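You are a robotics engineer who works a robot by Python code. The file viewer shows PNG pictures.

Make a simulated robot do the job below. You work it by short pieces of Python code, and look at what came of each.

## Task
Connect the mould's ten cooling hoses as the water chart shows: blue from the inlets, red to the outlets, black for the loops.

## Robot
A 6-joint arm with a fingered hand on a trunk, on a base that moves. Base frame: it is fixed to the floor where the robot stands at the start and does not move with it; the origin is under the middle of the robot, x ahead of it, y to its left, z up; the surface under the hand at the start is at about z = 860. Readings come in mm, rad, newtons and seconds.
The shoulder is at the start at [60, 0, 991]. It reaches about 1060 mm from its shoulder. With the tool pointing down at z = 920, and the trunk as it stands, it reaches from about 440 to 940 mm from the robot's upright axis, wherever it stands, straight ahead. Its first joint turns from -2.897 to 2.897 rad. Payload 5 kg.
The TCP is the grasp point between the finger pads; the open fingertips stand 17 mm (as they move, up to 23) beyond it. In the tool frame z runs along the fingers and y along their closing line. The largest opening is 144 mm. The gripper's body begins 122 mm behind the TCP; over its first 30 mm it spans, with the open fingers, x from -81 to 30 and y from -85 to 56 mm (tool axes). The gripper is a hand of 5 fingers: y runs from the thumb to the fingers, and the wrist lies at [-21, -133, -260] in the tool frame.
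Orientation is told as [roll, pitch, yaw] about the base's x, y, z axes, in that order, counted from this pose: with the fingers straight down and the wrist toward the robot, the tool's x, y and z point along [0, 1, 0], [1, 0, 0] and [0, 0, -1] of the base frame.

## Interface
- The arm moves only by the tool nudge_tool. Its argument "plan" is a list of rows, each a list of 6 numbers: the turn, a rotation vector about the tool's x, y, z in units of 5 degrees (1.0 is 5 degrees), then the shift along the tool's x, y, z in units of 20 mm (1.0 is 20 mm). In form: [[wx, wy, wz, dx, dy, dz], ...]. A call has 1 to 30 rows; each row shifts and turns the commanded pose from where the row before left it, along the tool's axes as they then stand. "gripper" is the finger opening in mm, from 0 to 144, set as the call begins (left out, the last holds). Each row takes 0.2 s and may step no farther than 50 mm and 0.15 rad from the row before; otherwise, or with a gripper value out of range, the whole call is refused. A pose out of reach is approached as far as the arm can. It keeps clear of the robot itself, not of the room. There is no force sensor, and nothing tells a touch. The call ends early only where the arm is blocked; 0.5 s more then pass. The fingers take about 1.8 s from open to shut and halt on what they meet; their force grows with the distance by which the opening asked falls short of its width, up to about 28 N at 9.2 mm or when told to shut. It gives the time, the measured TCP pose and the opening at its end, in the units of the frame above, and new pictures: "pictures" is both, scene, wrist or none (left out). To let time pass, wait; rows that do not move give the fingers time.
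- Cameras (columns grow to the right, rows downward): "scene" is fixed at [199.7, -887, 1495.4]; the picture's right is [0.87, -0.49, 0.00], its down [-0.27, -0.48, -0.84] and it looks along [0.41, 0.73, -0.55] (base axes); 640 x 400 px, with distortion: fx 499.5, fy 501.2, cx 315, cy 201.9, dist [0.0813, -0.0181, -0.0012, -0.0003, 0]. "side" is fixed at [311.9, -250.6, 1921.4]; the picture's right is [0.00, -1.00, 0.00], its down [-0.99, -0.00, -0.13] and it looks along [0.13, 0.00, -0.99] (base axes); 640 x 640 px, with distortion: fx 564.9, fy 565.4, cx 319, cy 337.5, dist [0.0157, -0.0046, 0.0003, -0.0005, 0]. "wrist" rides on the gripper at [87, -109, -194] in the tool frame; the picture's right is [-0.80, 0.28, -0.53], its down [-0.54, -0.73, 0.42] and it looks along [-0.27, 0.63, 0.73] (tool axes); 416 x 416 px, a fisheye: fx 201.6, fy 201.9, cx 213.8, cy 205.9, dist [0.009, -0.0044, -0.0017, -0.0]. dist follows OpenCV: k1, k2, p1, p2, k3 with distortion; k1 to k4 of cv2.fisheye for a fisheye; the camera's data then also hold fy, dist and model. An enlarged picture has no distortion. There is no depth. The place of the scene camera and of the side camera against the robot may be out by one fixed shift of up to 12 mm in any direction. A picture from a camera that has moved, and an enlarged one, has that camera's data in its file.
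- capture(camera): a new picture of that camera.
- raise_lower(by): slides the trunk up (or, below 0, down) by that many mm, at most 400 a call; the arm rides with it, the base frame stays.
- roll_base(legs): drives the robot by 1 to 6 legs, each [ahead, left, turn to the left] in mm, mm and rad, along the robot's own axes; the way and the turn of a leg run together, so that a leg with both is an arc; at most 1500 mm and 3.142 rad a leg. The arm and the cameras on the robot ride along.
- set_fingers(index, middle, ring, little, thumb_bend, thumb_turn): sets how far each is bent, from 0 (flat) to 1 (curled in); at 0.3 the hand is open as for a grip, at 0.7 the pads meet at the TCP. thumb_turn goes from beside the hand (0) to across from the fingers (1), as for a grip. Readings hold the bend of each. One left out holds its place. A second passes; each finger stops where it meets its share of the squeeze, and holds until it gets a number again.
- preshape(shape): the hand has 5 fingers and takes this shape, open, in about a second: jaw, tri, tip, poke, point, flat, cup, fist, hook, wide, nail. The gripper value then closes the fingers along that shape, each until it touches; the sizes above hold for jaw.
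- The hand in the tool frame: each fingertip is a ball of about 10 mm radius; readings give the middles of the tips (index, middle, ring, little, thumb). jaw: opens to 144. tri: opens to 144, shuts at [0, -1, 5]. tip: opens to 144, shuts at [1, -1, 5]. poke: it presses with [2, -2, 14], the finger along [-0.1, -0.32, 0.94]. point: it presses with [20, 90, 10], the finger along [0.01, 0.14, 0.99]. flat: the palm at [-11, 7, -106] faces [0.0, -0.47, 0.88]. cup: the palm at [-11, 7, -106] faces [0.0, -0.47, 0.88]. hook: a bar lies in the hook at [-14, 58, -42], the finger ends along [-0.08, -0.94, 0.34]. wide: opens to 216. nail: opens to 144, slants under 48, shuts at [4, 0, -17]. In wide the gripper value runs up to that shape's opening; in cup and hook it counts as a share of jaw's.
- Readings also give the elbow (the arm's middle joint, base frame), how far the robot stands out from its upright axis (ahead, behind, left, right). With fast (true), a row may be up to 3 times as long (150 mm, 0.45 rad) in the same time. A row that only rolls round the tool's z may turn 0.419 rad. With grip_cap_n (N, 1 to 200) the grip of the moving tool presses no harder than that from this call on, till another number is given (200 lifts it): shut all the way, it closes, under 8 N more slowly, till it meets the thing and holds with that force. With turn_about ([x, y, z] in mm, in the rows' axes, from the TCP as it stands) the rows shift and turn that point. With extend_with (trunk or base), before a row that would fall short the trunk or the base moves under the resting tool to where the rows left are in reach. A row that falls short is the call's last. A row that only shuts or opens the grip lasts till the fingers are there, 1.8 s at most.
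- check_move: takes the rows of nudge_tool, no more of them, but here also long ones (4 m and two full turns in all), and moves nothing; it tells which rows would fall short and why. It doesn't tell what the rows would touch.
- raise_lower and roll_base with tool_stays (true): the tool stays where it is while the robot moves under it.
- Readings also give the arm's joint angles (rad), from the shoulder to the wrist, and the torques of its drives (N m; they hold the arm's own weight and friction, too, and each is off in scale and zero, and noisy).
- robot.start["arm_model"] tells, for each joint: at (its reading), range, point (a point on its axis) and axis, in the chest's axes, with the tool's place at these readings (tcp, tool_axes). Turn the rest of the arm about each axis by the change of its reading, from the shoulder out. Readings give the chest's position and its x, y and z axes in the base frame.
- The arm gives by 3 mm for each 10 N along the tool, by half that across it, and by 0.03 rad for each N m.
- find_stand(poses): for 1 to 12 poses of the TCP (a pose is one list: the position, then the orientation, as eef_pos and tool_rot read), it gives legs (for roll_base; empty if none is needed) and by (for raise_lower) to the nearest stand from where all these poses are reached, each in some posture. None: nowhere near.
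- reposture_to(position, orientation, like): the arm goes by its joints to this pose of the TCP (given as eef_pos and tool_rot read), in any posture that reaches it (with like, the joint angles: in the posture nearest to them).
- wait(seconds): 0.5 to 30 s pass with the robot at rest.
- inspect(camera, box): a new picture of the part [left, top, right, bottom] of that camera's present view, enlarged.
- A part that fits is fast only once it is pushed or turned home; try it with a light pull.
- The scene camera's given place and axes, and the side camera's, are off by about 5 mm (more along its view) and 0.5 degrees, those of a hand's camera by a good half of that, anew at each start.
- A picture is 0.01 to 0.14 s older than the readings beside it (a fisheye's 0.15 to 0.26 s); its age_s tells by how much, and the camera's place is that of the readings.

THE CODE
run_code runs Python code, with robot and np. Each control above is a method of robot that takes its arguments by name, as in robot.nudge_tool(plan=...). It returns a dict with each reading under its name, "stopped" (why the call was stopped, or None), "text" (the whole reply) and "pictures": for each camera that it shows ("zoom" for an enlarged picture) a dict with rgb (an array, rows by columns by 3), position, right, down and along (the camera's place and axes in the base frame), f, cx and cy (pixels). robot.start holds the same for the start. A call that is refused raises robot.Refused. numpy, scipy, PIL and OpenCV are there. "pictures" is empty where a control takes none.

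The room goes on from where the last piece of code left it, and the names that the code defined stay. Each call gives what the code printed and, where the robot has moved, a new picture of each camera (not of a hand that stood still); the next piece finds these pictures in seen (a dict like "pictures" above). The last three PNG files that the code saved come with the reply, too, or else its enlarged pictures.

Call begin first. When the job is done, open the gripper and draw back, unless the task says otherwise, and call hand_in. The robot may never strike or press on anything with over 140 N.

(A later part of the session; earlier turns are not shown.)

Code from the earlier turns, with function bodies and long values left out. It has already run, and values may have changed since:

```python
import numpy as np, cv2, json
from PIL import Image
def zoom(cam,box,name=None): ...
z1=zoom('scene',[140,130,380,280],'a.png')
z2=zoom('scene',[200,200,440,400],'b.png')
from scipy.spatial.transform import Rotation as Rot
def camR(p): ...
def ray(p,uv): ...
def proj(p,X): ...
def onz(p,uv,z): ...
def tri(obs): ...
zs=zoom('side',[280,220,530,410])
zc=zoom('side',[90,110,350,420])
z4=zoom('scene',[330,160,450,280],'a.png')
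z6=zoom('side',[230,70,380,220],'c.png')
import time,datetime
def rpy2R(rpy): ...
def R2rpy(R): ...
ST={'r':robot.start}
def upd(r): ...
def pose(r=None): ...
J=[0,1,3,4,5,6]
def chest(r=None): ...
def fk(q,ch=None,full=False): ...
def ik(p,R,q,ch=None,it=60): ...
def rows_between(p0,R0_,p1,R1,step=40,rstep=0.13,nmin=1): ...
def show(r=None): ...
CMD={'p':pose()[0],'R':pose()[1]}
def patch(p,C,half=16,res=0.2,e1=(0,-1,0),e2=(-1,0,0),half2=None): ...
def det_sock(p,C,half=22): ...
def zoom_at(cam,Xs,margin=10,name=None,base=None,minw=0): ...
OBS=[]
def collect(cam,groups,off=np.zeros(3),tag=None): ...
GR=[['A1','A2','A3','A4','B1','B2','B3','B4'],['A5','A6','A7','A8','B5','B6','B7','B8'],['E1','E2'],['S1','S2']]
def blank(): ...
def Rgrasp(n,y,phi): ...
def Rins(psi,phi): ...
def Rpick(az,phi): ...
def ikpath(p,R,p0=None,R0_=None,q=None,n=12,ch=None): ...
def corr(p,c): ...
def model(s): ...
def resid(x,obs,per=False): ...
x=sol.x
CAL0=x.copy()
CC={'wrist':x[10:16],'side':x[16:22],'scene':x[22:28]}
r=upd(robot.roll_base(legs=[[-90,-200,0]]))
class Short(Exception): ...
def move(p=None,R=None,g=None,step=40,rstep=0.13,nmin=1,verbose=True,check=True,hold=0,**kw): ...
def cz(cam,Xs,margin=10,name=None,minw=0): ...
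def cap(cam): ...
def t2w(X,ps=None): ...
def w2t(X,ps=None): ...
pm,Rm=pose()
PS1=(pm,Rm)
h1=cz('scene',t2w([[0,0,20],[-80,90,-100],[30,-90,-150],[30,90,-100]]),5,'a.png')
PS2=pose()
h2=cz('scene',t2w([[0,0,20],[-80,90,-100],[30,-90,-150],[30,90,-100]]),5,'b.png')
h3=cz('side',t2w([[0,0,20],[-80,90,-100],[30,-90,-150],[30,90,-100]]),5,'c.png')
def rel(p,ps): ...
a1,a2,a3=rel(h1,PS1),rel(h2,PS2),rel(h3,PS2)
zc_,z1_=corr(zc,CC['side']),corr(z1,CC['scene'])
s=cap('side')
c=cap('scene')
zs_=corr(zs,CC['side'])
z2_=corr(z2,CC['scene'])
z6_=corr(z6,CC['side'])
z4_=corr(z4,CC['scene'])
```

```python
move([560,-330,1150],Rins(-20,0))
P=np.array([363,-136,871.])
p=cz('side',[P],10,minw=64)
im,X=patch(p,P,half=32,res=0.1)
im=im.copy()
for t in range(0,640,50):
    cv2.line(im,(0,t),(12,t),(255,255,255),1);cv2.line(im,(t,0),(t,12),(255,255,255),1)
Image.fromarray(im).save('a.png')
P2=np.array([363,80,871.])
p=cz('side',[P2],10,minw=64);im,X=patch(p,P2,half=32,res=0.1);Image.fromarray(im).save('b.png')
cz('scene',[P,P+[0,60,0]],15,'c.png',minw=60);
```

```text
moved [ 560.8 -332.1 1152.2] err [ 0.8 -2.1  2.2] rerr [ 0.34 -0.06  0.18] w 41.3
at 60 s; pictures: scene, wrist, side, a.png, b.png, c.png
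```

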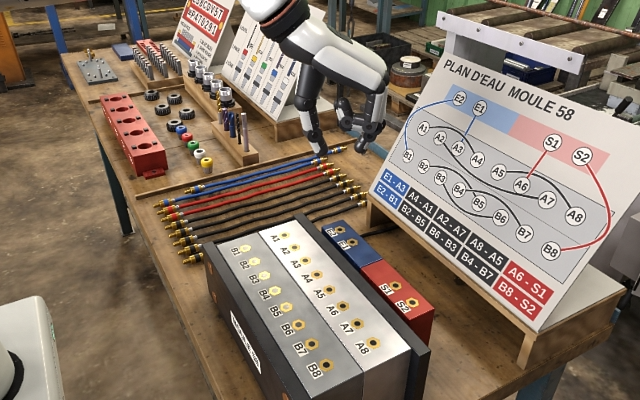

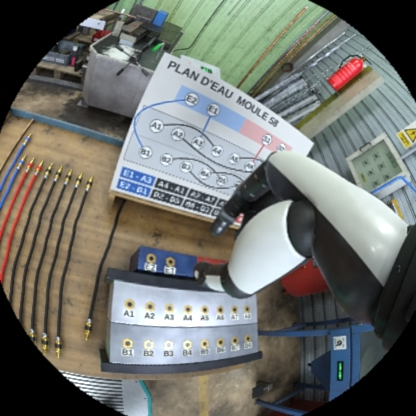

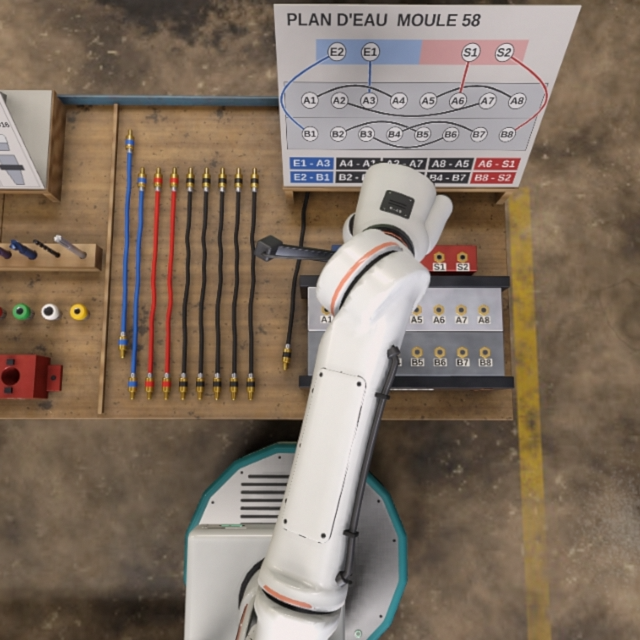

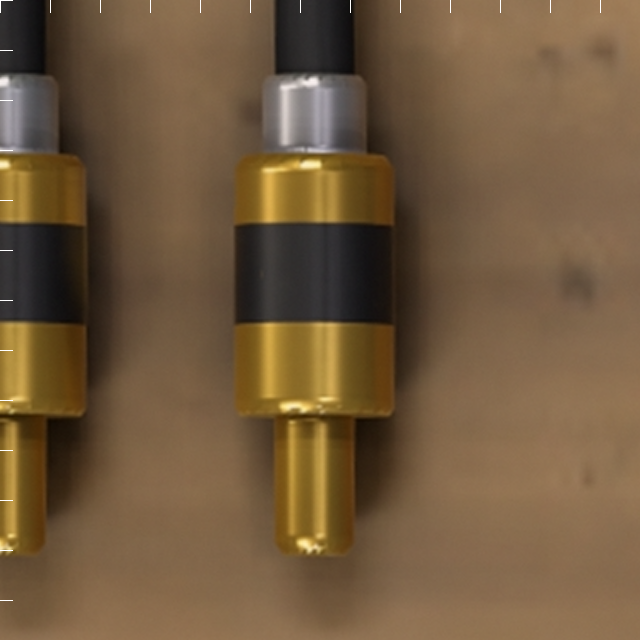

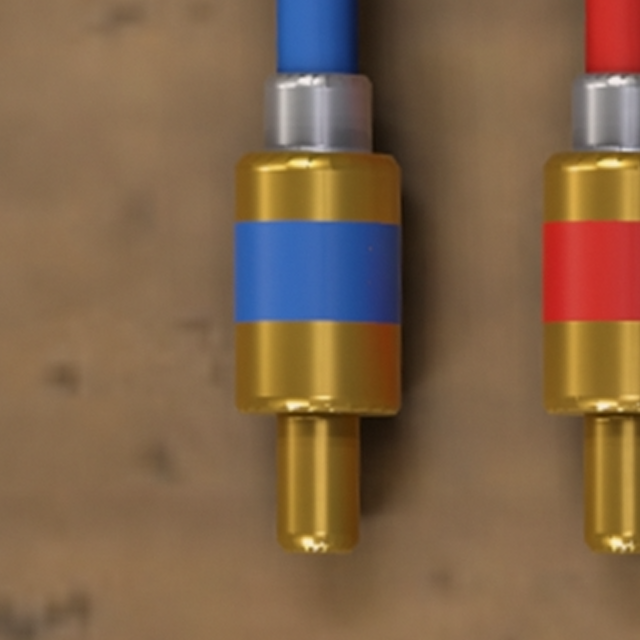

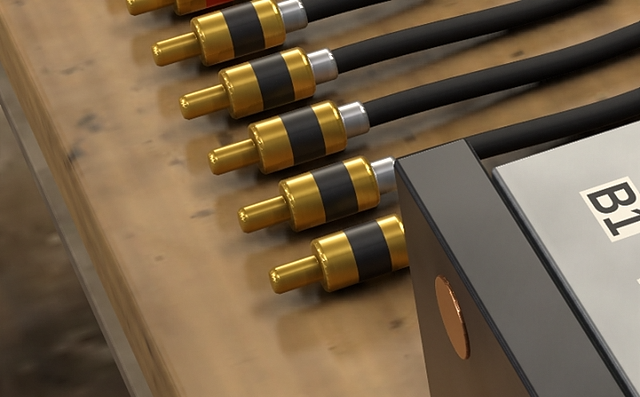

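```python
from scipy.optimize import minimize
from scipy.ndimage import map_coordinates
def unit(v): v=np.array(v,float);return v/np.linalg.norm(v)
def plug_edges(T,n,cpos):
    v=unit(cpos-(T-n*24));ca=v@n;e1=unit(v-n*ca);e2=np.cross(n,e1);P=[];N=[];W=[]
    def line(s0,s1,r,k,w=1):
        for sg in (1,-1):
            for s in np.linspace(s0,s1,k):P.append(T-n*s+sg*r*e2);N.append(sg*e2);W.append(w)
    def arc(s,r,a0,a1,k,nd,w=1):
        for a in np.radians(np.linspace(a0,a1,k)):
            rad=np.cos(a)*e1+np.sin(a)*e2;X=T-n*s+r*rad;tg=-np.sin(a)*e1+np.cos(a)*e2
            P.append(X);N.append(unit(np.cross(tg,v)));W.append(w)
    sa=np.sqrt(1-ca*ca);hid=max(0,-ca)/max(sa,.2)*6.9
    line(1.8,max(2.5,13-hid),4,8);line(15.2,39,8,14);line(41+max(0,ca)/max(sa,.2)*6*(ca<0.65),47.3,5.2,4)
    arc(23.1,8,-70,70,12,0);arc(33.1,8,-70,70,12,0)
    if ca>0: arc(0.25,3.1,130,230,5,0);arc(39.85,7.6,-70,70,10,0,.7);arc(14.2,7.6,-75,75,8,0,.3);arc(47.9,5,-65,65,5,0,.7)
    else: arc(0.25,3.1,-50,50,5,0);arc(14.15,7.6,-70,70,10,0,.7);arc(39.8,7.6,-75,75,8,0,.3);arc(47.9,4.8,-65,65,5,0,.4)
    return np.array(P),np.array(N),np.array(W)
def pproj(p,X):
    if 'dist' in p: return proj(p,X)
    c=(X-p['position'])@p['_R'];return np.stack([p['f']*c[:,0]/c[:,2]+p['cx'],p['f']*c[:,1]/c[:,2]+p['cy']],1)
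def prep(p,T):
    p['_R']=camR(p);d=(T-p['position'])@p['_R'][:,2];sc=p['f']/d
    lab=cv2.cvtColor(p['rgb'],cv2.COLOR_RGB2LAB).astype(np.float32)*np.array([.6,1,1.6],np.float32);p['_sc']=sc;p['_G']={}
    for s in (1.2,0.5,0.22):
        sg=max(0.7,s*sc);b=cv2.GaussianBlur(lab,(0,0),sg)
        p['_G'][s]=np.dstack([cv2.Sobel(b,-1,1,0)/8*sg*2.5,cv2.Sobel(b,-1,0,1)/8*sg*2.5])
def samp(G,uv):
    H,W=G.shape[:2];u=np.clip(uv[:,0],0,W-1.001);v=np.clip(uv[:,1],0,H-1.001);i=v.astype(int);j=u.astype(int);a=(v-i)[:,None];b=(u-j)[:,None]
    return (G[i,j]*(1-a)*(1-b)+G[i+1,j]*a*(1-b)+G[i,j+1]*(1-a)*b+G[i+1,j+1]*a*b)*((u==uv[:,0])&(v==uv[:,1]))[:,None]
def escore(p,P,N,W,s):
    uv=pproj(p,P);nn=pproj(p,P+N*.5)-uv;nn/=np.linalg.norm(nn,axis=1)[:,None]+1e-9
    g=samp(p['_G'][s],uv);gn=np.linalg.norm(g[:,:3]*nn[:,:1]+g[:,3:]*nn[:,1:],axis=1);gt=np.linalg.norm(-g[:,:3]*nn[:,1:]+g[:,3:]*nn[:,:1],axis=1)
    m=np.maximum(gn-0.7*gt,0);return (W*m/(m+18)).sum()/W.sum()
def fitplug(views,T0,n0,search=(0,0),prior=None,flat=None,out=None,ntry=6):
    # centre C = T - 24 n ; search=(mm,deg); flat=z of axis for a lying plug
    T0=np.array(T0,float);n0=unit(n0);C0=T0-24*n0
    for p in views: prep(p,C0)
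    b1=unit(np.cross(n0,[0,0,1.]) if abs(n0[2])<.9 else np.cross(n0,[1.,0,0]));b2=np.cross(n0,b1)
    E0=[plug_edges(T0,n0,np.array(p['position'])) for p in views]
    def un(x):
        C=C0+x[:3];n=unit(n0+(x[3]*b1+x[4]*b2)/24)
        if flat is not None: C[2]=flat;n[2]=0;n=unit(n)
        return C+24*n,n
    def f(x,s,E,Tr,nr):
        T,n=un(x);ax=np.cross(nr,n);K=np.array([[0,-ax[2],ax[1]],[ax[2],0,-ax[0]],[-ax[1],ax[0],0]]);Rr=np.eye(3)+K+K@K/(1+nr@n)
        v=-np.mean([escore(p,(e[0]-Tr)@Rr.T+T,e[1]@Rr.T,e[2],s) for p,e in zip(views,E)])
        return v+(prior(T,n) if prior else 0)+1e-6*(x@x)
    rng=np.random.default_rng(0);c=[np.zeros(5)]
    if search[0]>0:
        xs=rng.uniform(-1,1,(1500,5))*np.r_[[search[0]]*3,[24*np.radians(search[1])]*2]
        v=np.array([f(x,1.2,E0,T0,n0) for x in xs]);c+=list(xs[np.argsort(v)[:ntry]])
    res=[]
    for x in c:
        for s,st in ((1.2,1.5),(0.5,.7),(0.22,.3)):
            Tr,nr=un(x);E=[plug_edges(Tr,nr,np.array(p['position'])) for p in views]
            r=minimize(f,x,args=(s,E,Tr,nr),method='Nelder-Mead',options=dict(initial_simplex=np.vstack([x,x+np.eye(5)*st]),xatol=.03,fatol=1e-4,maxfev=400));x=r.x
        res.append((r.fun,x))
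    res.sort(key=lambda a:a[0]);T,n=un(res[0][1])
    sc=[round(float(escore(p,*plug_edges(T,n,np.array(p['position'])),0.22)),2) for p in views]
    if out: overlay(views,T,n,out)
    return T,n,sc
def overlay(views,T,n,out,extra=None,half=42,size=320):
    tiles=[]
    for p in views:
        p['_R']=camR(p);C=T-24*n;c=pproj(p,C[None])[0];sc=p['f']/((C-p['position'])@p['_R'][:,2]);k=size/(2*half*sc)
        M=np.array([[k,0,size/2-k*c[0]],[0,k,size/2-k*c[1]]]);im=cv2.warpAffine(p['rgb'],M,(size,size),flags=cv2.INTER_CUBIC)
        for u in pproj(p,plug_edges(T,n,np.array(p['position']))[0])*k+M[:,2]: cv2.circle(im,(int(round(u[0]*8)),int(round(u[1]*8))),6,(0,255,0),-1,cv2.LINE_AA,3)
        if extra is not None:
            for u in pproj(p,np.array(extra).reshape(-1,3))*k+M[:,2]: cv2.circle(im,(int(round(u[0]*8)),int(round(u[1]*8))),8,(255,0,255),-1,cv2.LINE_AA,3)
        tiles.append(im)
    Image.fromarray(np.hstack(tiles)).save(out)
def views_at(C,cams=('wrist','scene','side'),half=42):
    out=[]
    for cam in cams:
        b=cap(cam);d=np.linalg.norm(C-b['position']);u=proj(b,C);h=max(half*b['f']/d,{'wrist':30,'scene':40,'side':45}[cam]);H,W=b['rgb'].shape[:2]
        hx=h*(1.6 if cam=='scene' else 1)
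        out.append(corr(zoom(cam,[max(0,u[0]-hx),max(0,u[1]-h),min(W,u[0]+hx),min(H,u[1]+h)]),CC[cam]))
    return out
t0=time.time()
V=views_at(np.array([363,-136,871.]))
print(fitplug(V,[339.5,-136,871],[-1,0,0],search=(4,8),out='a.png'),time.time()-t0)
V=views_at(np.array([759,-136,871.]),('wrist','side'))
print(fitplug(V,[783,-136,871],[1,0,0],search=(4,8),out='b.png'),time.time()-t0)
```

```text
(array([ 339.39, -135.11,  869.83]), array([-1.  ,  0.  , -0.01]), [0.06, 0.41, 0.5]) 8.250568151473999
(array([ 791.88, -133.72,  852.02]), array([ 1.  , -0.01,  0.03]), [0.27, 0.51]) 13.653924703598022
at 60 s; pictures: a.png, b.png
```

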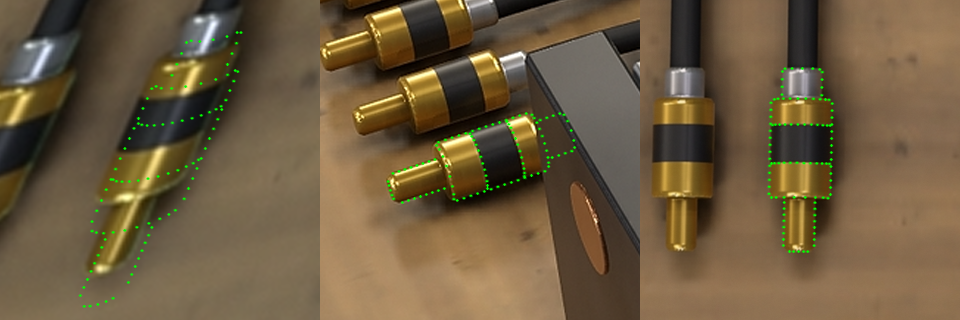

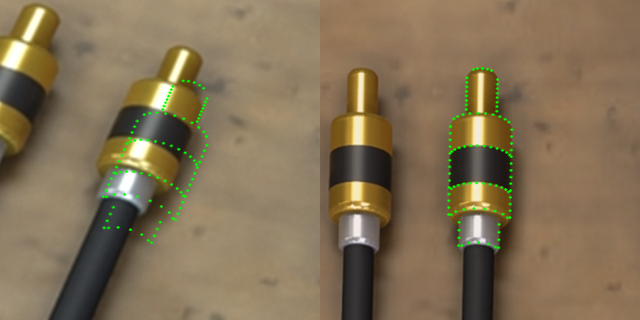

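```python
def settle(t=0.5): return upd(robot.wait(seconds=t))
settle();show()
V=views_at(np.array([759,-136,871.]),('wrist','side'))
print(fitplug(V,[783,-136,870],[1,0,0],search=(3,5),ntry=2,out='a.png'))
for P,az in [([368,-135,950],180),([368,-135,875],180),([755,-135,875],0),([440,105,875],180),([600,0,875],0),([600,0,875],45),([450,-260,985],90)]:
    q,e,em=ikpath(P,Rpick(az,50));print(P,az,q[J],e<1e-3,round(em,3), robot.check_move(plan=rows_between(*pose(),np.array(P,float),Rpick(az,50),1e4,10,20))['text'].split('\n')[0])
```

```text
t 60.8 pos [560.8, -332.3, 1152.0] rot [0.006, -0.001, -0.346] w 41.3 q [0.232, 0.068, 0.0, 1.428, -0.398, 1.176, -0.187] stop None
(array([ 779.18, -136.77,  879.81]), array([ 1.  ,  0.  , -0.03]), [0.47, 0.49])
[368, -135, 950] 180 [ 0.12  0.49  1.55 -0.25  2.29 -2.35] True 0.0 every row is in reach
[368, -135, 875] 180 [ 0.12  0.58  1.6  -0.14  2.09 -2.31] True 0.0 every row is in reach
[755, -135, 875] 0 [-0.32  0.71  1.39 -1.41  1.13  2.46] True 0.0 every row is in reach
[440, 105, 875] 180 [-0.26  0.83  1.18  0.14  1.98 -1.89] True 0.0 every row is in reach
[600, 0, 875] 0 [-0.64  0.51  1.71 -1.43  1.35  2.66] True 0.0 every row is in reach
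[600, 0, 875] 45 [-0.39  0.24  2.12 -1.89  0.43  2.93] True 0.0 every row is in reach
[450, -260, 985] 90 [ 0.61  0.03  2.07  0.71  1.26 -1.28] True 0.0 every row is in reach
at 61 s; pictures: scene, wrist, side, a.png
```

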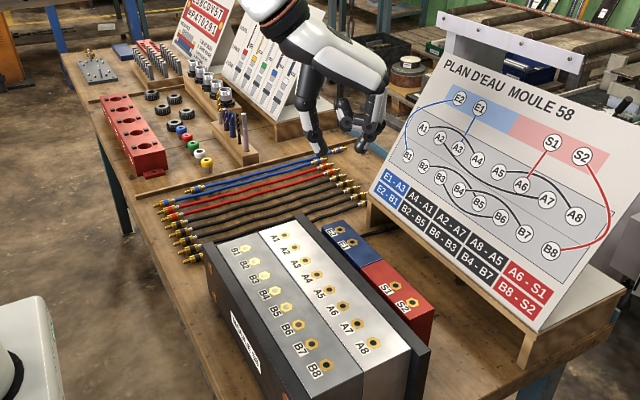

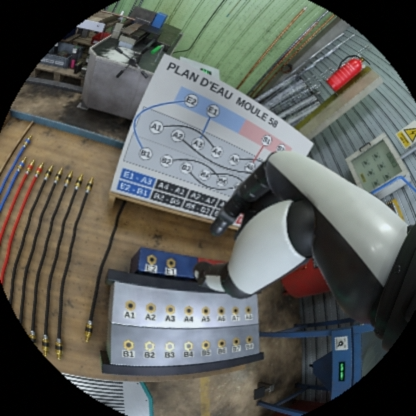

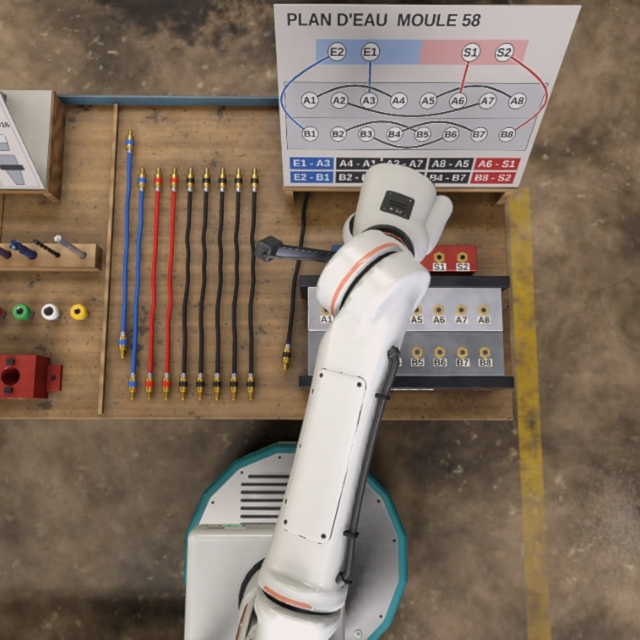

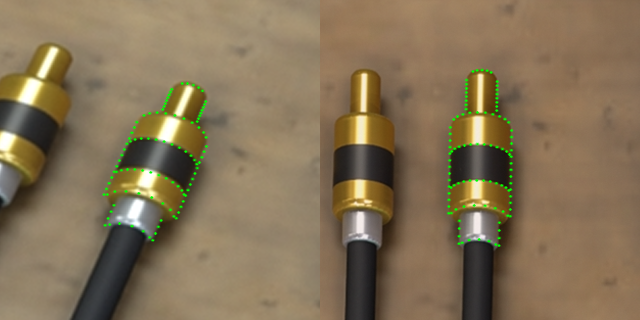

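```python
GT=np.array([0,0,5.])
def G2P(G,R): return np.array(G,float)-R@GT
def Gnow(): 
    f=np.array(ST['r']['fingertips']);return t2w((f[0]+f[4])/2)
def mg(G,R=None,**k):
    R=CMD['R'] if R is None else R
    return move(G2P(G,R),R,**k)
def Gcmd(): return CMD['p']+CMD['R']@GT
R=Rpick(180,50)
mg([420,-135,1080],R,g=14)
mg([399,-135,930],R);settle()
V=views_at(np.array([363,-136,871.]),('wrist','scene'))
print(fitplug(V[:1],[339.5,-135.1,869.8],[-1,0,0],search=(3,5),ntry=2,flat=869.8))
print(fitplug(V,[339.5,-135.1,869.8],[-1,0,0],search=(3,5),ntry=2,out='a.png'))
cz('wrist',[[340,-135,870],[450,-135,870],Gnow()],20,'b.png');print(ST['r']['fingertips'],ST['r']['joint torques'])
```

```text
Traceback (most recent call last):
  File "code19", line 11, in <module>
    mg([420,-135,1080],R,g=14)
    ~~^^^^^^^^^^^^^^^^^^^^^^^^
  File "code19", line 8, in mg
    return move(G2P(G,R),R,**k)
  File "code14", line 9, in move
    if 'fall short' in t.split('\n')[0] and not t.startswith('no'): raise Short(t.split('\n')[0])
                                                                    ^^^^^^^^^^^^^^^^^^^^^^^^^^^^^
Short: would fall short: row 16 (row 16: joint 5 at its end (1 is at the shoulder); short by 14.0 mm and 0.122 rad; the last pose is in reach with the trunk moved by 50.0 mm; with extend_with the robot looks for a place from which the rows are in reach)
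at 61 s; pictures: scene, wrist, side
```

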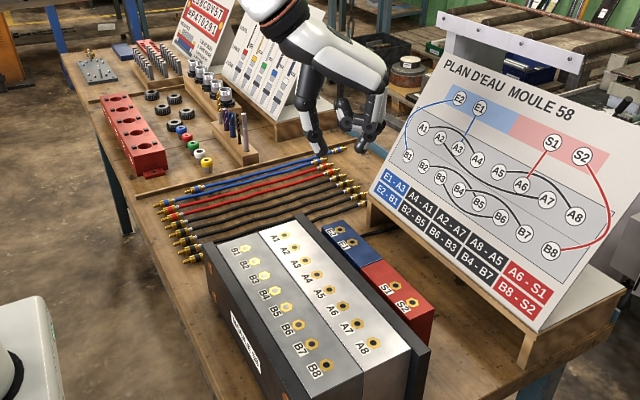

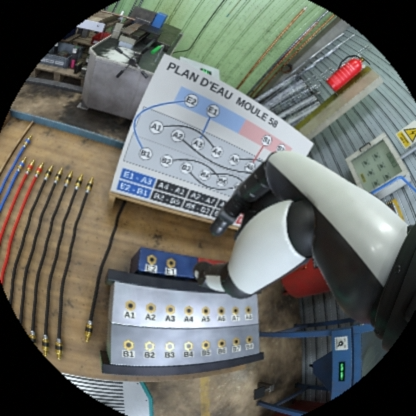

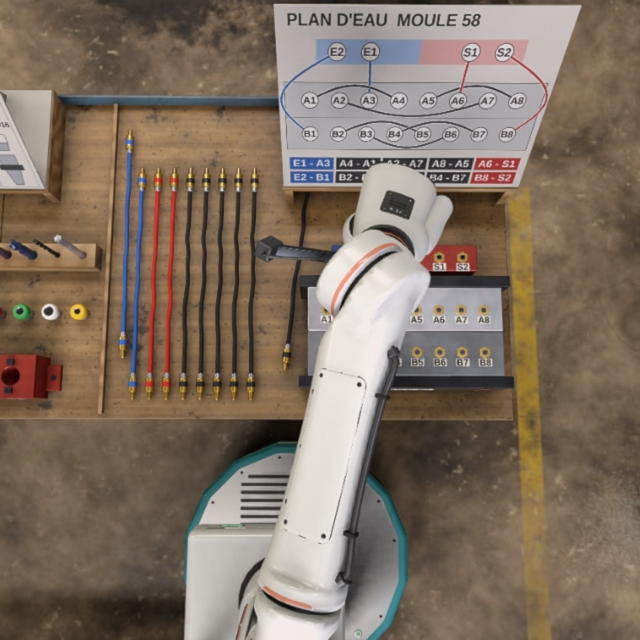

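```python
R=Rpick(180,50)
mg([420,-125,1080],Rpick(180,85),g=14)
mg([399,-135,930],R);settle()
V=views_at(np.array([363,-136,871.]),('wrist','scene'))
print(fitplug(V[:1],[339.5,-135.1,869.8],[-1,0,0],search=(3,5),ntry=2,flat=869.8))
print(fitplug(V,[339.5,-135.1,869.8],[-1,0,0],search=(3,5),ntry=2,out='a.png'))
cz('wrist',[[340,-135,870],[450,-135,870],Gnow()],20,'b.png');print(ST['r']['fingertips'],ST['r']['joint torques'])
```

```text
moved [ 421.7 -126.4 1087.3] err [ 1.26 -1.4   2.32] rerr [ 0.23 -0.13  0.13] w 13.1
moved [ 404.1 -136.5  935.6] err [ 1.89 -1.5   1.77] rerr [0.4  0.34 0.01] w 13.1
(array([ 340.54, -133.59,  869.8 ]), array([-1.,  0.,  0.]), [0.41])
(array([ 339.8 , -132.7 ,  867.82]), array([-1.  ,  0.  , -0.01]), [0.41, 0.42])
[[0.3, 16.1, 6.4], [-12.3, -4.7, -67.0], [-36.0, -10.1, -78.2], [-52.7, -12.5, -88.3], [-0.3, -18.3, 3.8]] [1.9, -26.92, 0.24, -13.76, 1.79, 2.69, -0.48]
at 66 s; pictures: scene, wrist, side, a.png, b.png
```

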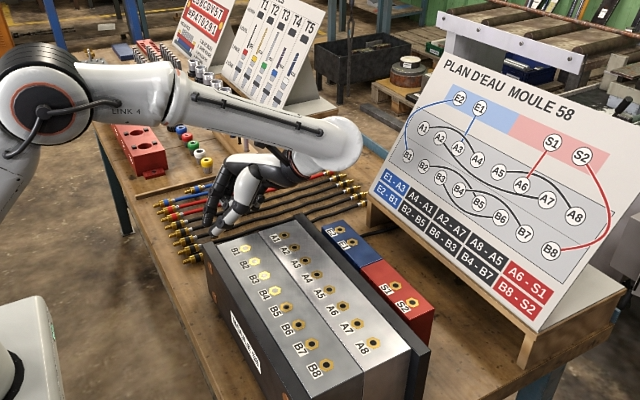

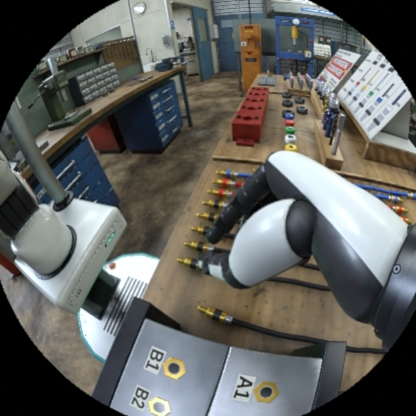

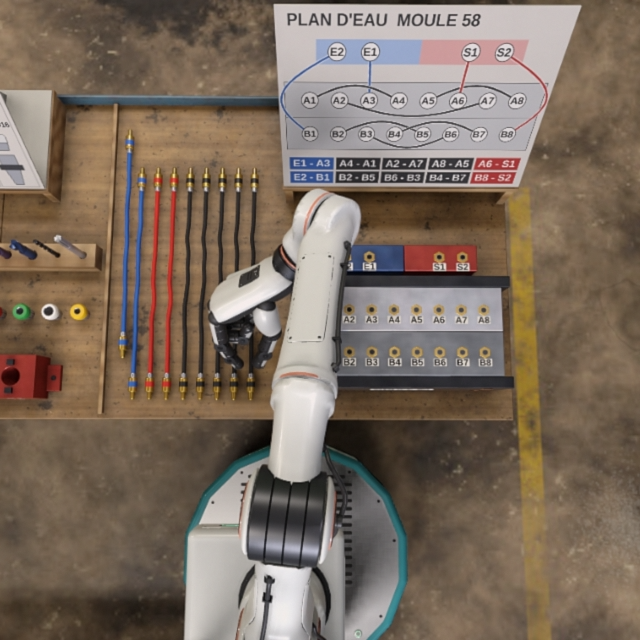

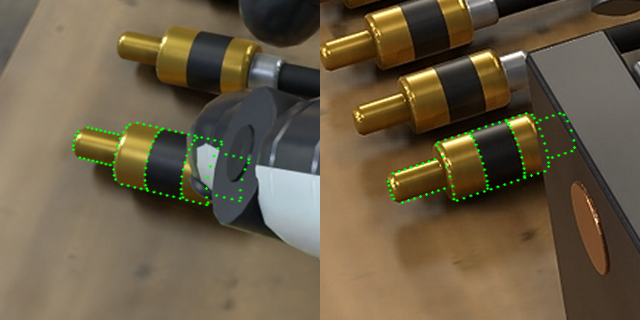

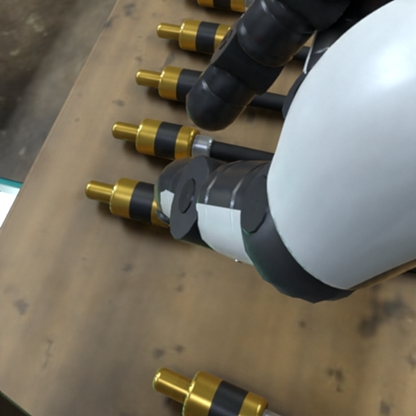

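```python
CMD['p']=CMD['p']+np.array([1.3,-1.4,1.8])
def st(tag=''):
    r=ST['r'];f=np.array(r['fingertips']);print(tag,'G',Gnow(),'cmd',Gcmd(),'w',r['grip_width'],'f',f[0],f[4],'tq',np.array(r['joint torques'])[J])
mg([398,-133.5,885],verbose=False);st()
for z in [877,874,872,870.5,869]:
    mg([398,-133.5,z],verbose=False,hold=1);st()
settle()
cz('wrist',[Gnow()],30,'a.png');cz('side',[Gnow()],30,'b.png');
```

```text
G [ 398.51 -134.29  883.9 ] cmd [ 398.  -133.5  885. ] w 13.1 f [ 0.3 16.1  6.4] [ -0.3 -18.3   3.8] tq [  2.43 -26.84 -12.67   1.68   2.79  -0.47]
 G [ 397.91 -133.67  877.09] cmd [ 398.  -133.5  877. ] w 13.1 f [ 0.3 16.1  6.4] [ -0.3 -18.3   3.8] tq [  1.63 -27.54 -12.93   1.78   2.76  -0.49]
 G [ 397.62 -134.59  874.89] cmd [ 398.  -133.5  874. ] w 13.5 f [ 0.3 16.1  6.4] [ -0.3 -18.3   3.8] tq [  1.34 -25.88 -11.93   1.55   2.45  -0.55]
 G [ 397.9  -134.64  874.  ] cmd [ 398.  -133.5  872. ] w 13.5 f [ 0.3 16.1  6.4] [  1.1 -18.    4.7] tq [  1.42 -24.35 -11.82   1.08   1.79  -0.78]
 G [ 398.79 -133.6   872.91] cmd [ 398.  -133.5  870.5] w 12.2 f [ 0.3 16.1  6.4] [  1.6 -18.7   3.8] tq [  1.42 -23.92 -11.23   0.95   1.33  -0.89]
 G [ 398.4  -134.24  871.98] cmd [ 398.  -133.5  869. ] w 14.9 f [ 0.3 16.1  6.4] [  0.7 -18.4   3.9] tq [  1.81 -22.5  -10.23   0.65   0.17  -1.2 ]
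at 71 s; pictures: scene, wrist, side, a.png, b.png
```

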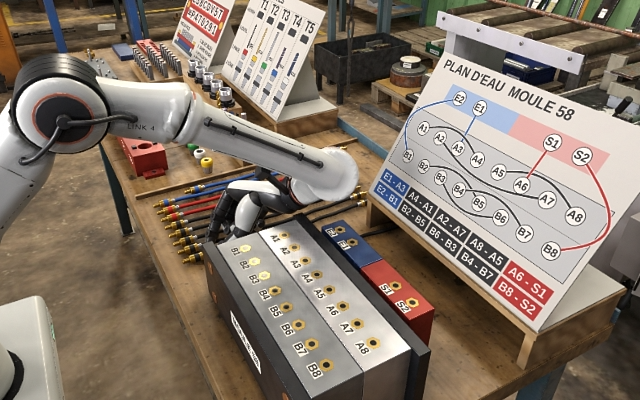

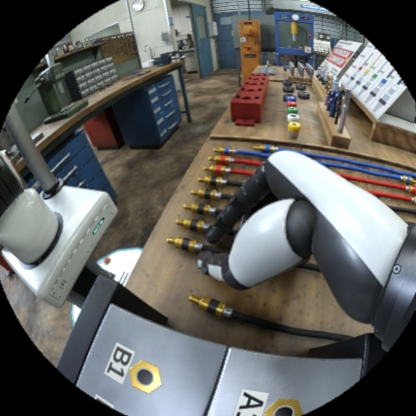

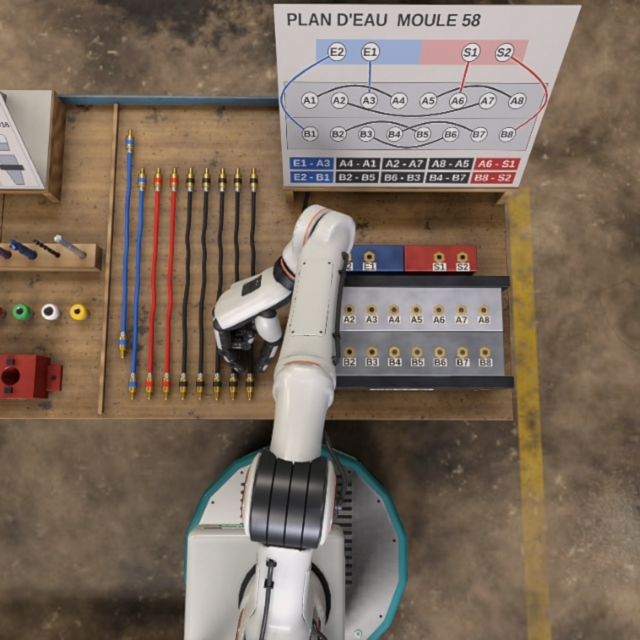

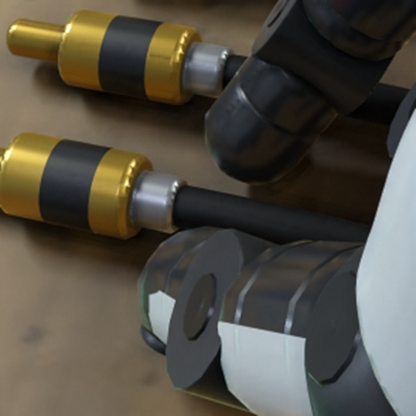

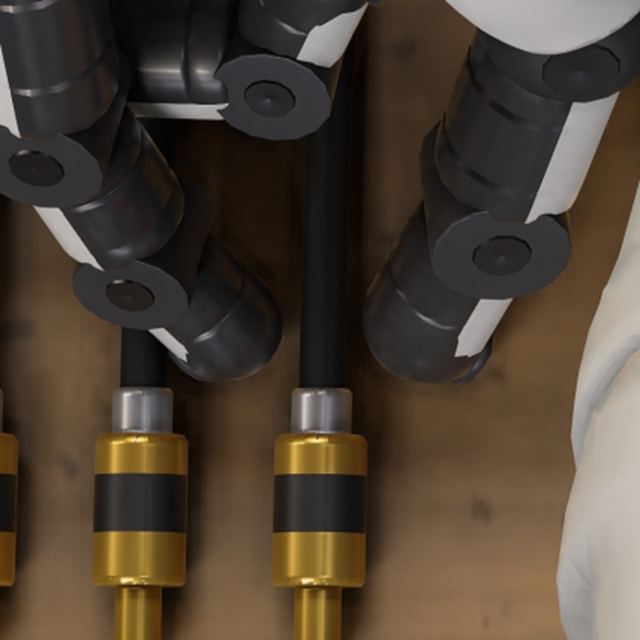

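```python
mg([398,-134,874],verbose=False,hold=1);st()
move(g=0,verbose=False,hold=3,grip_cap_n=200);st('closed')
cz('wrist',[Gnow()],30,'a.png')
mg([398,-134,890],verbose=False,step=6);st()
mg([398,-152,890],verbose=False,step=8);settle();st()
cz('wrist',[Gnow()+[-20,0,0]],36,'b.png');cz('side',[Gnow()],40,'c.png');
```

```text
G [ 396.75 -133.59  873.53] cmd [ 398. -134.  874.] w 13.4 f [ 1.1 16.8  5.7] [ -0.4 -17.8   4.2] tq [  2.15 -25.57 -13.1    1.17   2.17  -0.77]
closed G [ 395.69 -134.58  875.73] cmd [ 398. -134.  874.] w 0.0 f [3.6 8.4 7.5] [ 2.2 -9.6  4.6] tq [  1.69 -26.64 -11.95   1.5    2.49  -0.61]
 G [ 396.63 -135.98  888.  ] cmd [ 398. -134.  890.] w 0.0 f [2.  6.6 6.5] [ -0.2 -10.    6.2] tq [  1.7  -26.07 -13.62   1.68   3.04  -0.51]
 G [ 395.23 -153.18  888.7 ] cmd [ 398. -152.  890.] w 0.0 f [2.  6.6 6.5] [ -0.2 -10.    6.2] tq [  1.72 -26.68 -13.35   1.59   2.88  -0.49]
at 77 s; pictures: scene, wrist, side, a.png, b.png, c.png
```

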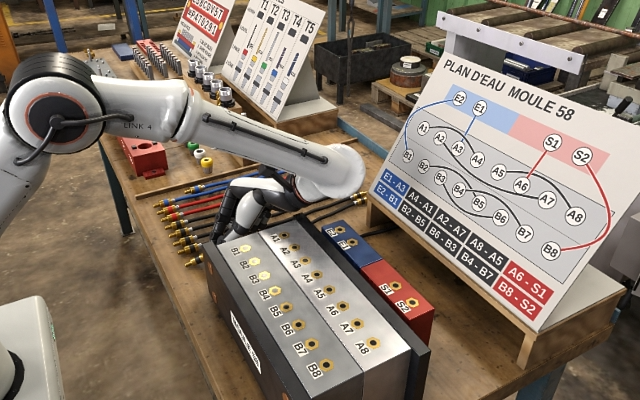

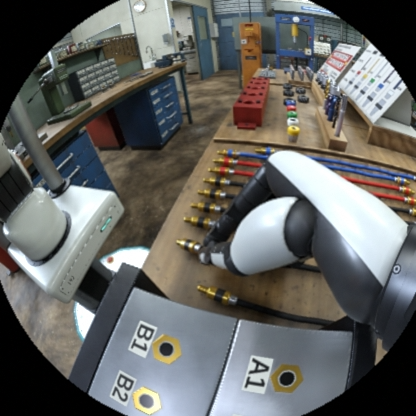

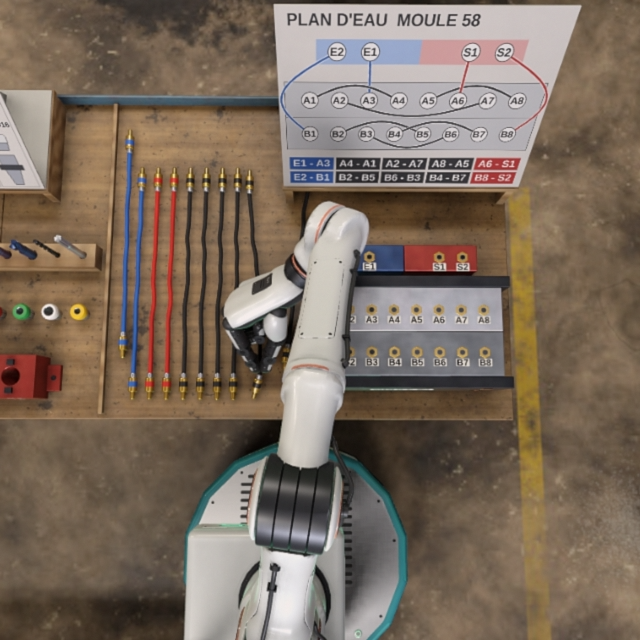

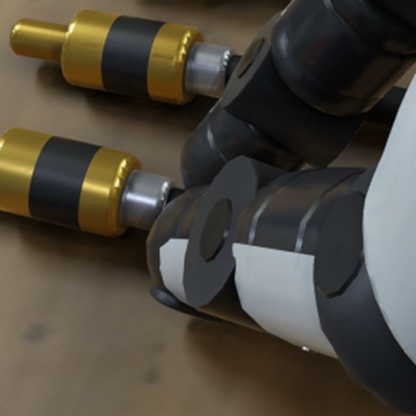

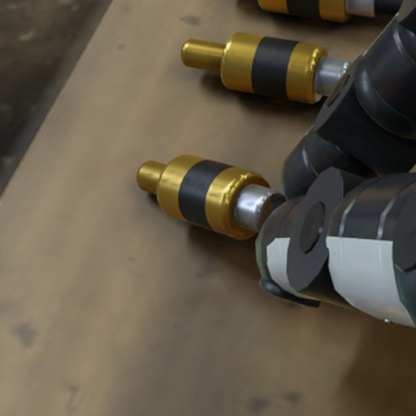

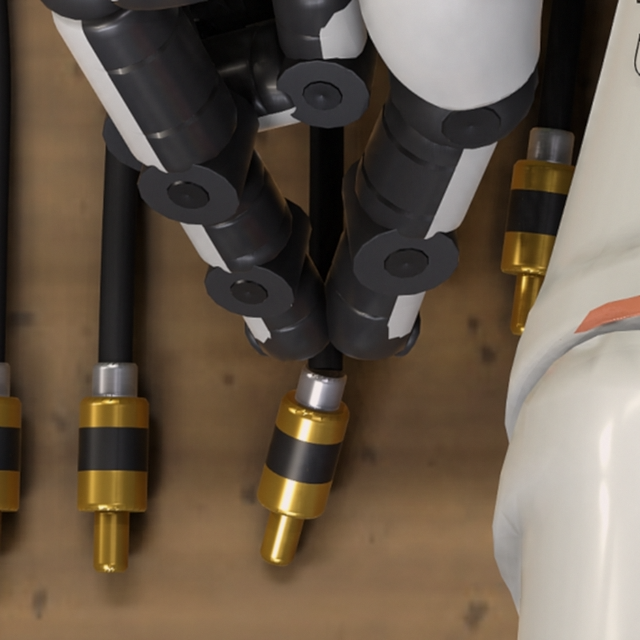

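```python
mg([398,-152,920],verbose=False,step=8);settle();st()
cz('wrist',[Gnow()+[-20,0,-15]],36,'a.png');cz('scene',[Gnow()+[30,0,0]],50,'b.png');
mg([396,-152,890],verbose=False,step=8)
mg([402,-153,875],verbose=False,step=5)
move(g=16,verbose=False,hold=3);mg([402,-153,915],verbose=False);settle()
cz('side',[Gnow()+[-20,0,-40]],40,'c.png');
```

```text
G [ 396.22 -153.57  917.51] cmd [ 398. -152.  920.] w 0.0 f [2.  6.6 6.5] [ -0.2 -10.    6.2] tq [  1.68 -25.97 -13.58   1.55   2.96  -0.52]
Traceback (most recent call last):
  File "code23", line 4, in <module>
    mg([396,-152,890],verbose=False,step=8)
    ~~^^^^^^^^^^^^^^^^^^^^^^^^^^^^^^^^^^^^^
  File "code19", line 8, in mg
    return move(G2P(G,R),R,**k)
  File "code14", line 21, in move
    CMD['p'],CMD['R']=pose(); raise Short('off '+r['text'])
                              ^^^^^^^^^^^^^^^^^^^^^^^^^^^^^
Short: off time_s: 80.6
eef_pos: [403.3, -150.9, 906.0]
tool_rot: [0.71, -0.008, 1.567]
grip_width: 0.0
shape: tip
bend: [0.7, 0.97, 0.99, 0.99, 0.7, 1.0]
fingertips: [[1.9, 5.1, 5.8], [-11.6, -4.7, -75.2], [-35.0, -8.6, -86.2], [-51.0, -11.0, -93.8], [1.1, -12.1, 6.0]]
joint angles: [0.14, 0.644, 0.0, 1.422, -0.25, 2.278, -2.37]
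joint torques: [-0.19, -13.31, 0.23, -5.71, -1.19, -3.23, -1.97]
elbow: [211.8, -231.3, 1250.5]
joints allow a turn about the tool's z of: [3.316, -0.349]
trunk travel left (down, up): [-400.0, 190.0]
robot x, y, heading: [-89.3, -194.9, 0.002]
stands out: [740.0, 319.0, 319.0, 319.0]
chest position: [-89.9, -199.0, 991.8]
chest axes: [[1.0, -0.0016, -0.0006], [0.0016, 1.0, 0.0001], [0.0006, -0.0001, 1.0]]
at 81 s; pictures: scene, wrist, side, a.png, b.png
```

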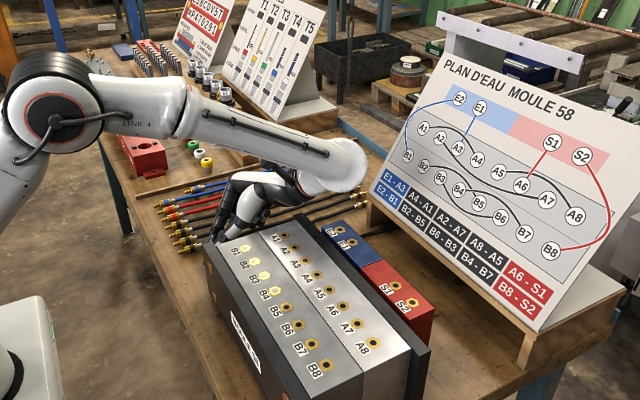

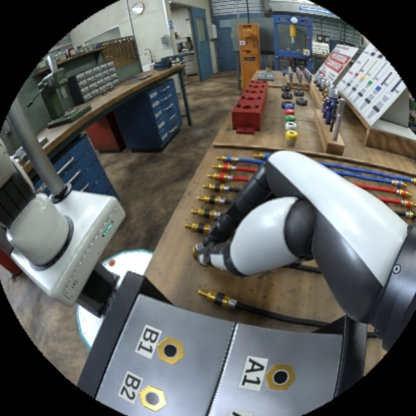

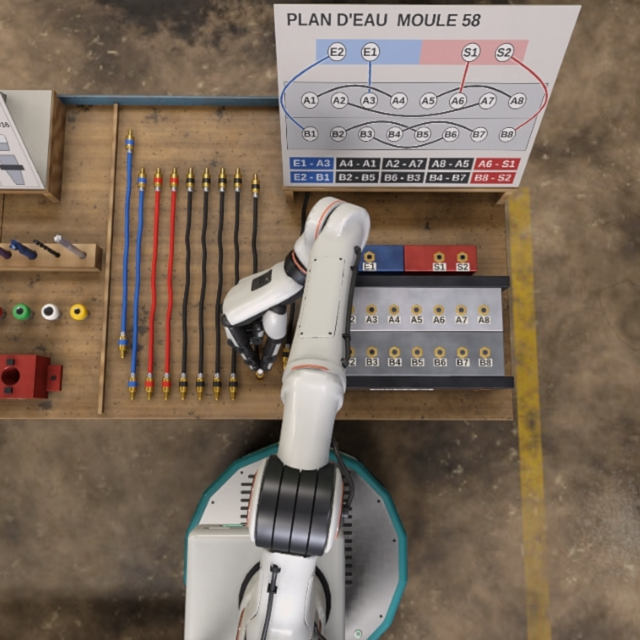

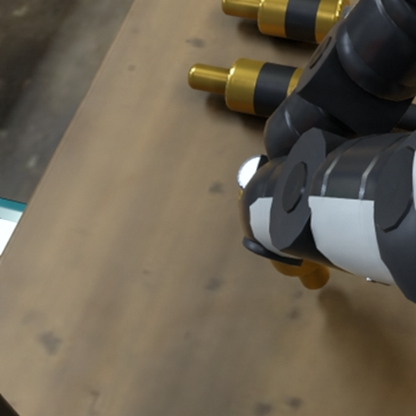

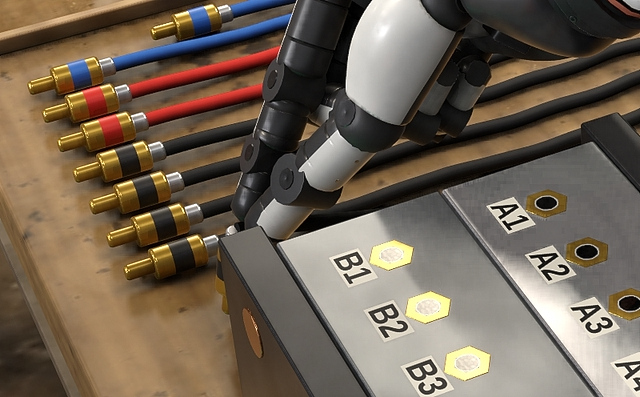

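```python
CMD['R']=Rpick(180,50);CMD['p']=G2P([396,-152,890],CMD['R'])
mg([396,-152,960],verbose=True,step=15);settle(1.0);st()
cz('wrist',[Gnow()+[0,0,-25]],36,'a.png');cz('scene',[Gnow()+[60,0,-20]],70,'b.png');cz('side',[Gnow()+[0,0,-20]],40,'c.png');
```

```text
moved [ 399.8 -150.8  962.1] err [ 0.59  1.2  -1.73] rerr [ 0.34 -0.06  0.07] w 0.0
 G [ 394.57 -153.83  958.06] cmd [ 396. -152.  960.] w 0.0 f [3.6 4.7 5.7] [ -0.1 -10.8   6.7] tq [  1.63 -25.96 -13.45   1.77   2.82  -0.49]
at 87 s; pictures: scene, wrist, side, a.png, b.png, c.png
```

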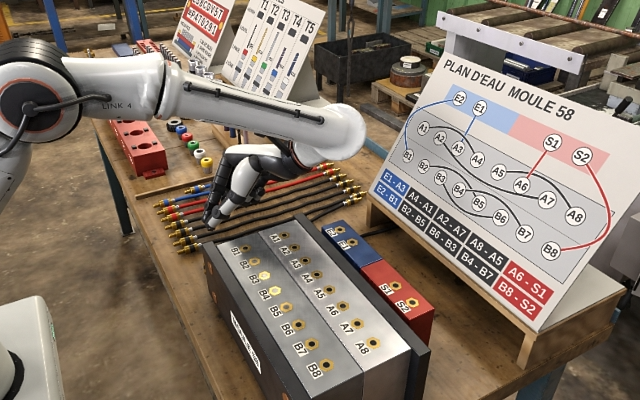

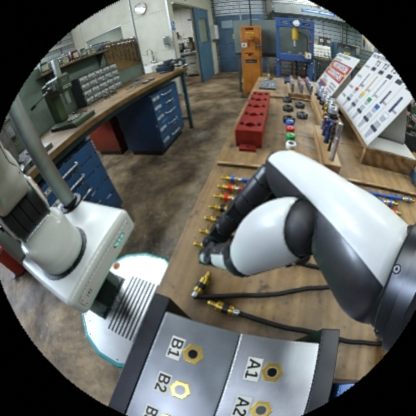

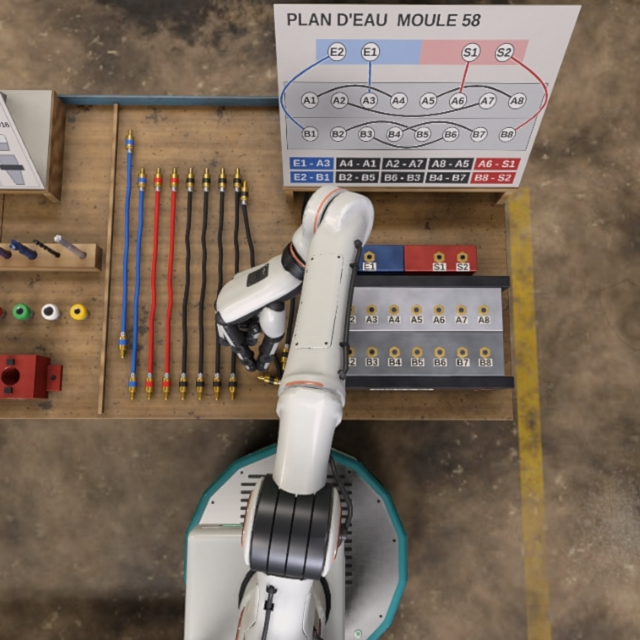

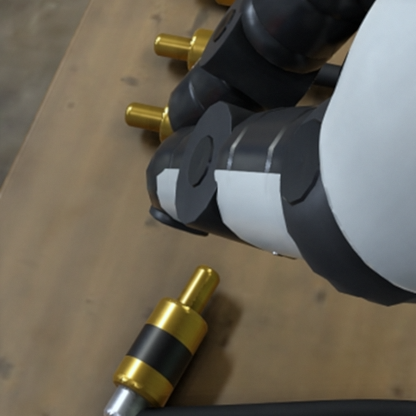

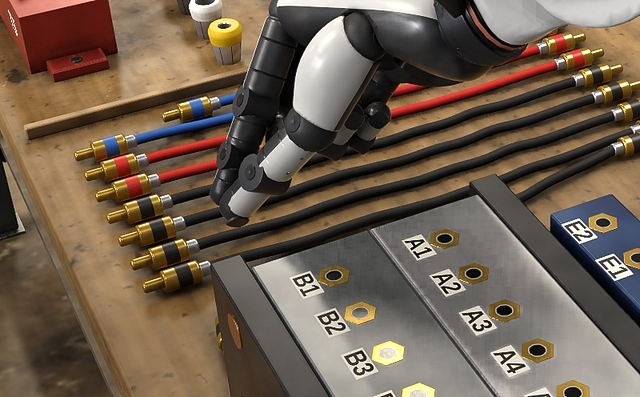

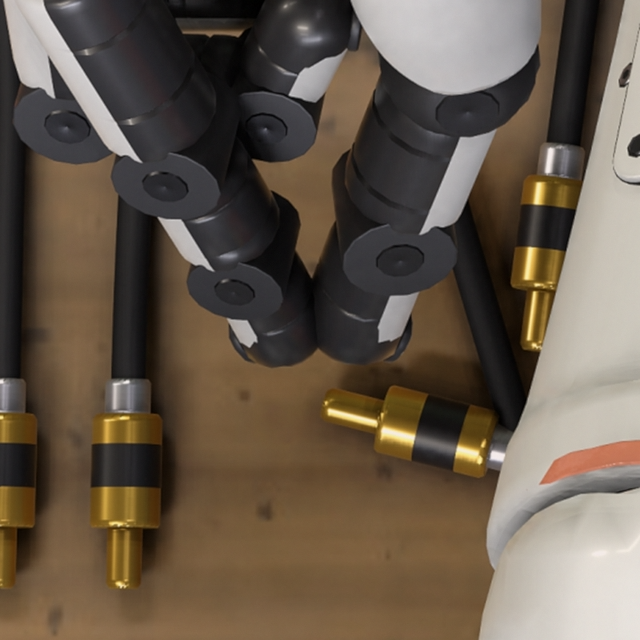

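```python
mg([420,-130,1050],Rpick(180,75),g=30,verbose=False)
mg([470,-400,1150],Rins(0,10));settle()
def top(cx,cy,hx,hy,z=868,res=0.5,name='a.png',grid=50,cam='side'):
    p=cz(cam,[[cx+a*hx,cy+b*hy,z] for a in(-1,1) for b in(-1,1)],2)
    im,X=patch(p,np.array([cx,cy,z]),half=hy,res=res,half2=hx);im=im.copy();H,W=im.shape[:2]
    for y in range(int(np.ceil((cy-hy)/grid)*grid),int(cy+hy)+1,grid):
        u=int((cy+hy-y)/res);cv2.line(im,(u,0),(u,8),(255,255,0),1);cv2.line(im,(u,H-8),(u,H),(255,255,0),1);cv2.putText(im,str(y),(u-16,20),0,.4,(255,255,0),1,cv2.LINE_AA)
    for x_ in range(int(np.ceil((cx-hx)/grid)*grid),int(cx+hx)+1,grid):
        v=int((cx+hx-x_)/res);cv2.line(im,(0,v),(8,v),(255,255,0),1);cv2.line(im,(W-8,v),(W,v),(255,255,0),1);cv2.putText(im,str(x_),(10,v+4),0,.4,(255,255,0),1,cv2.LINE_AA)
        for y in range(int(np.ceil((cy-hy)/grid)*grid),int(cy+hy)+1,grid): cv2.drawMarker(im,(int((cy+hy-y)/res),v),(0,255,255),cv2.MARKER_CROSS,5,1)
    Image.fromarray(im).save(name);return p
top(570,-130,270,140,res=0.75);top(390,-170,60,70,res=0.25,name='b.png',grid=20);
```

```text
moved [ 469.5 -399.5 1152.6] err [-0.5  -0.37 -2.32] rerr [0.15 0.06 0.11] w 27.9
at 94 s; pictures: scene, wrist, side, a.png, b.png
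```

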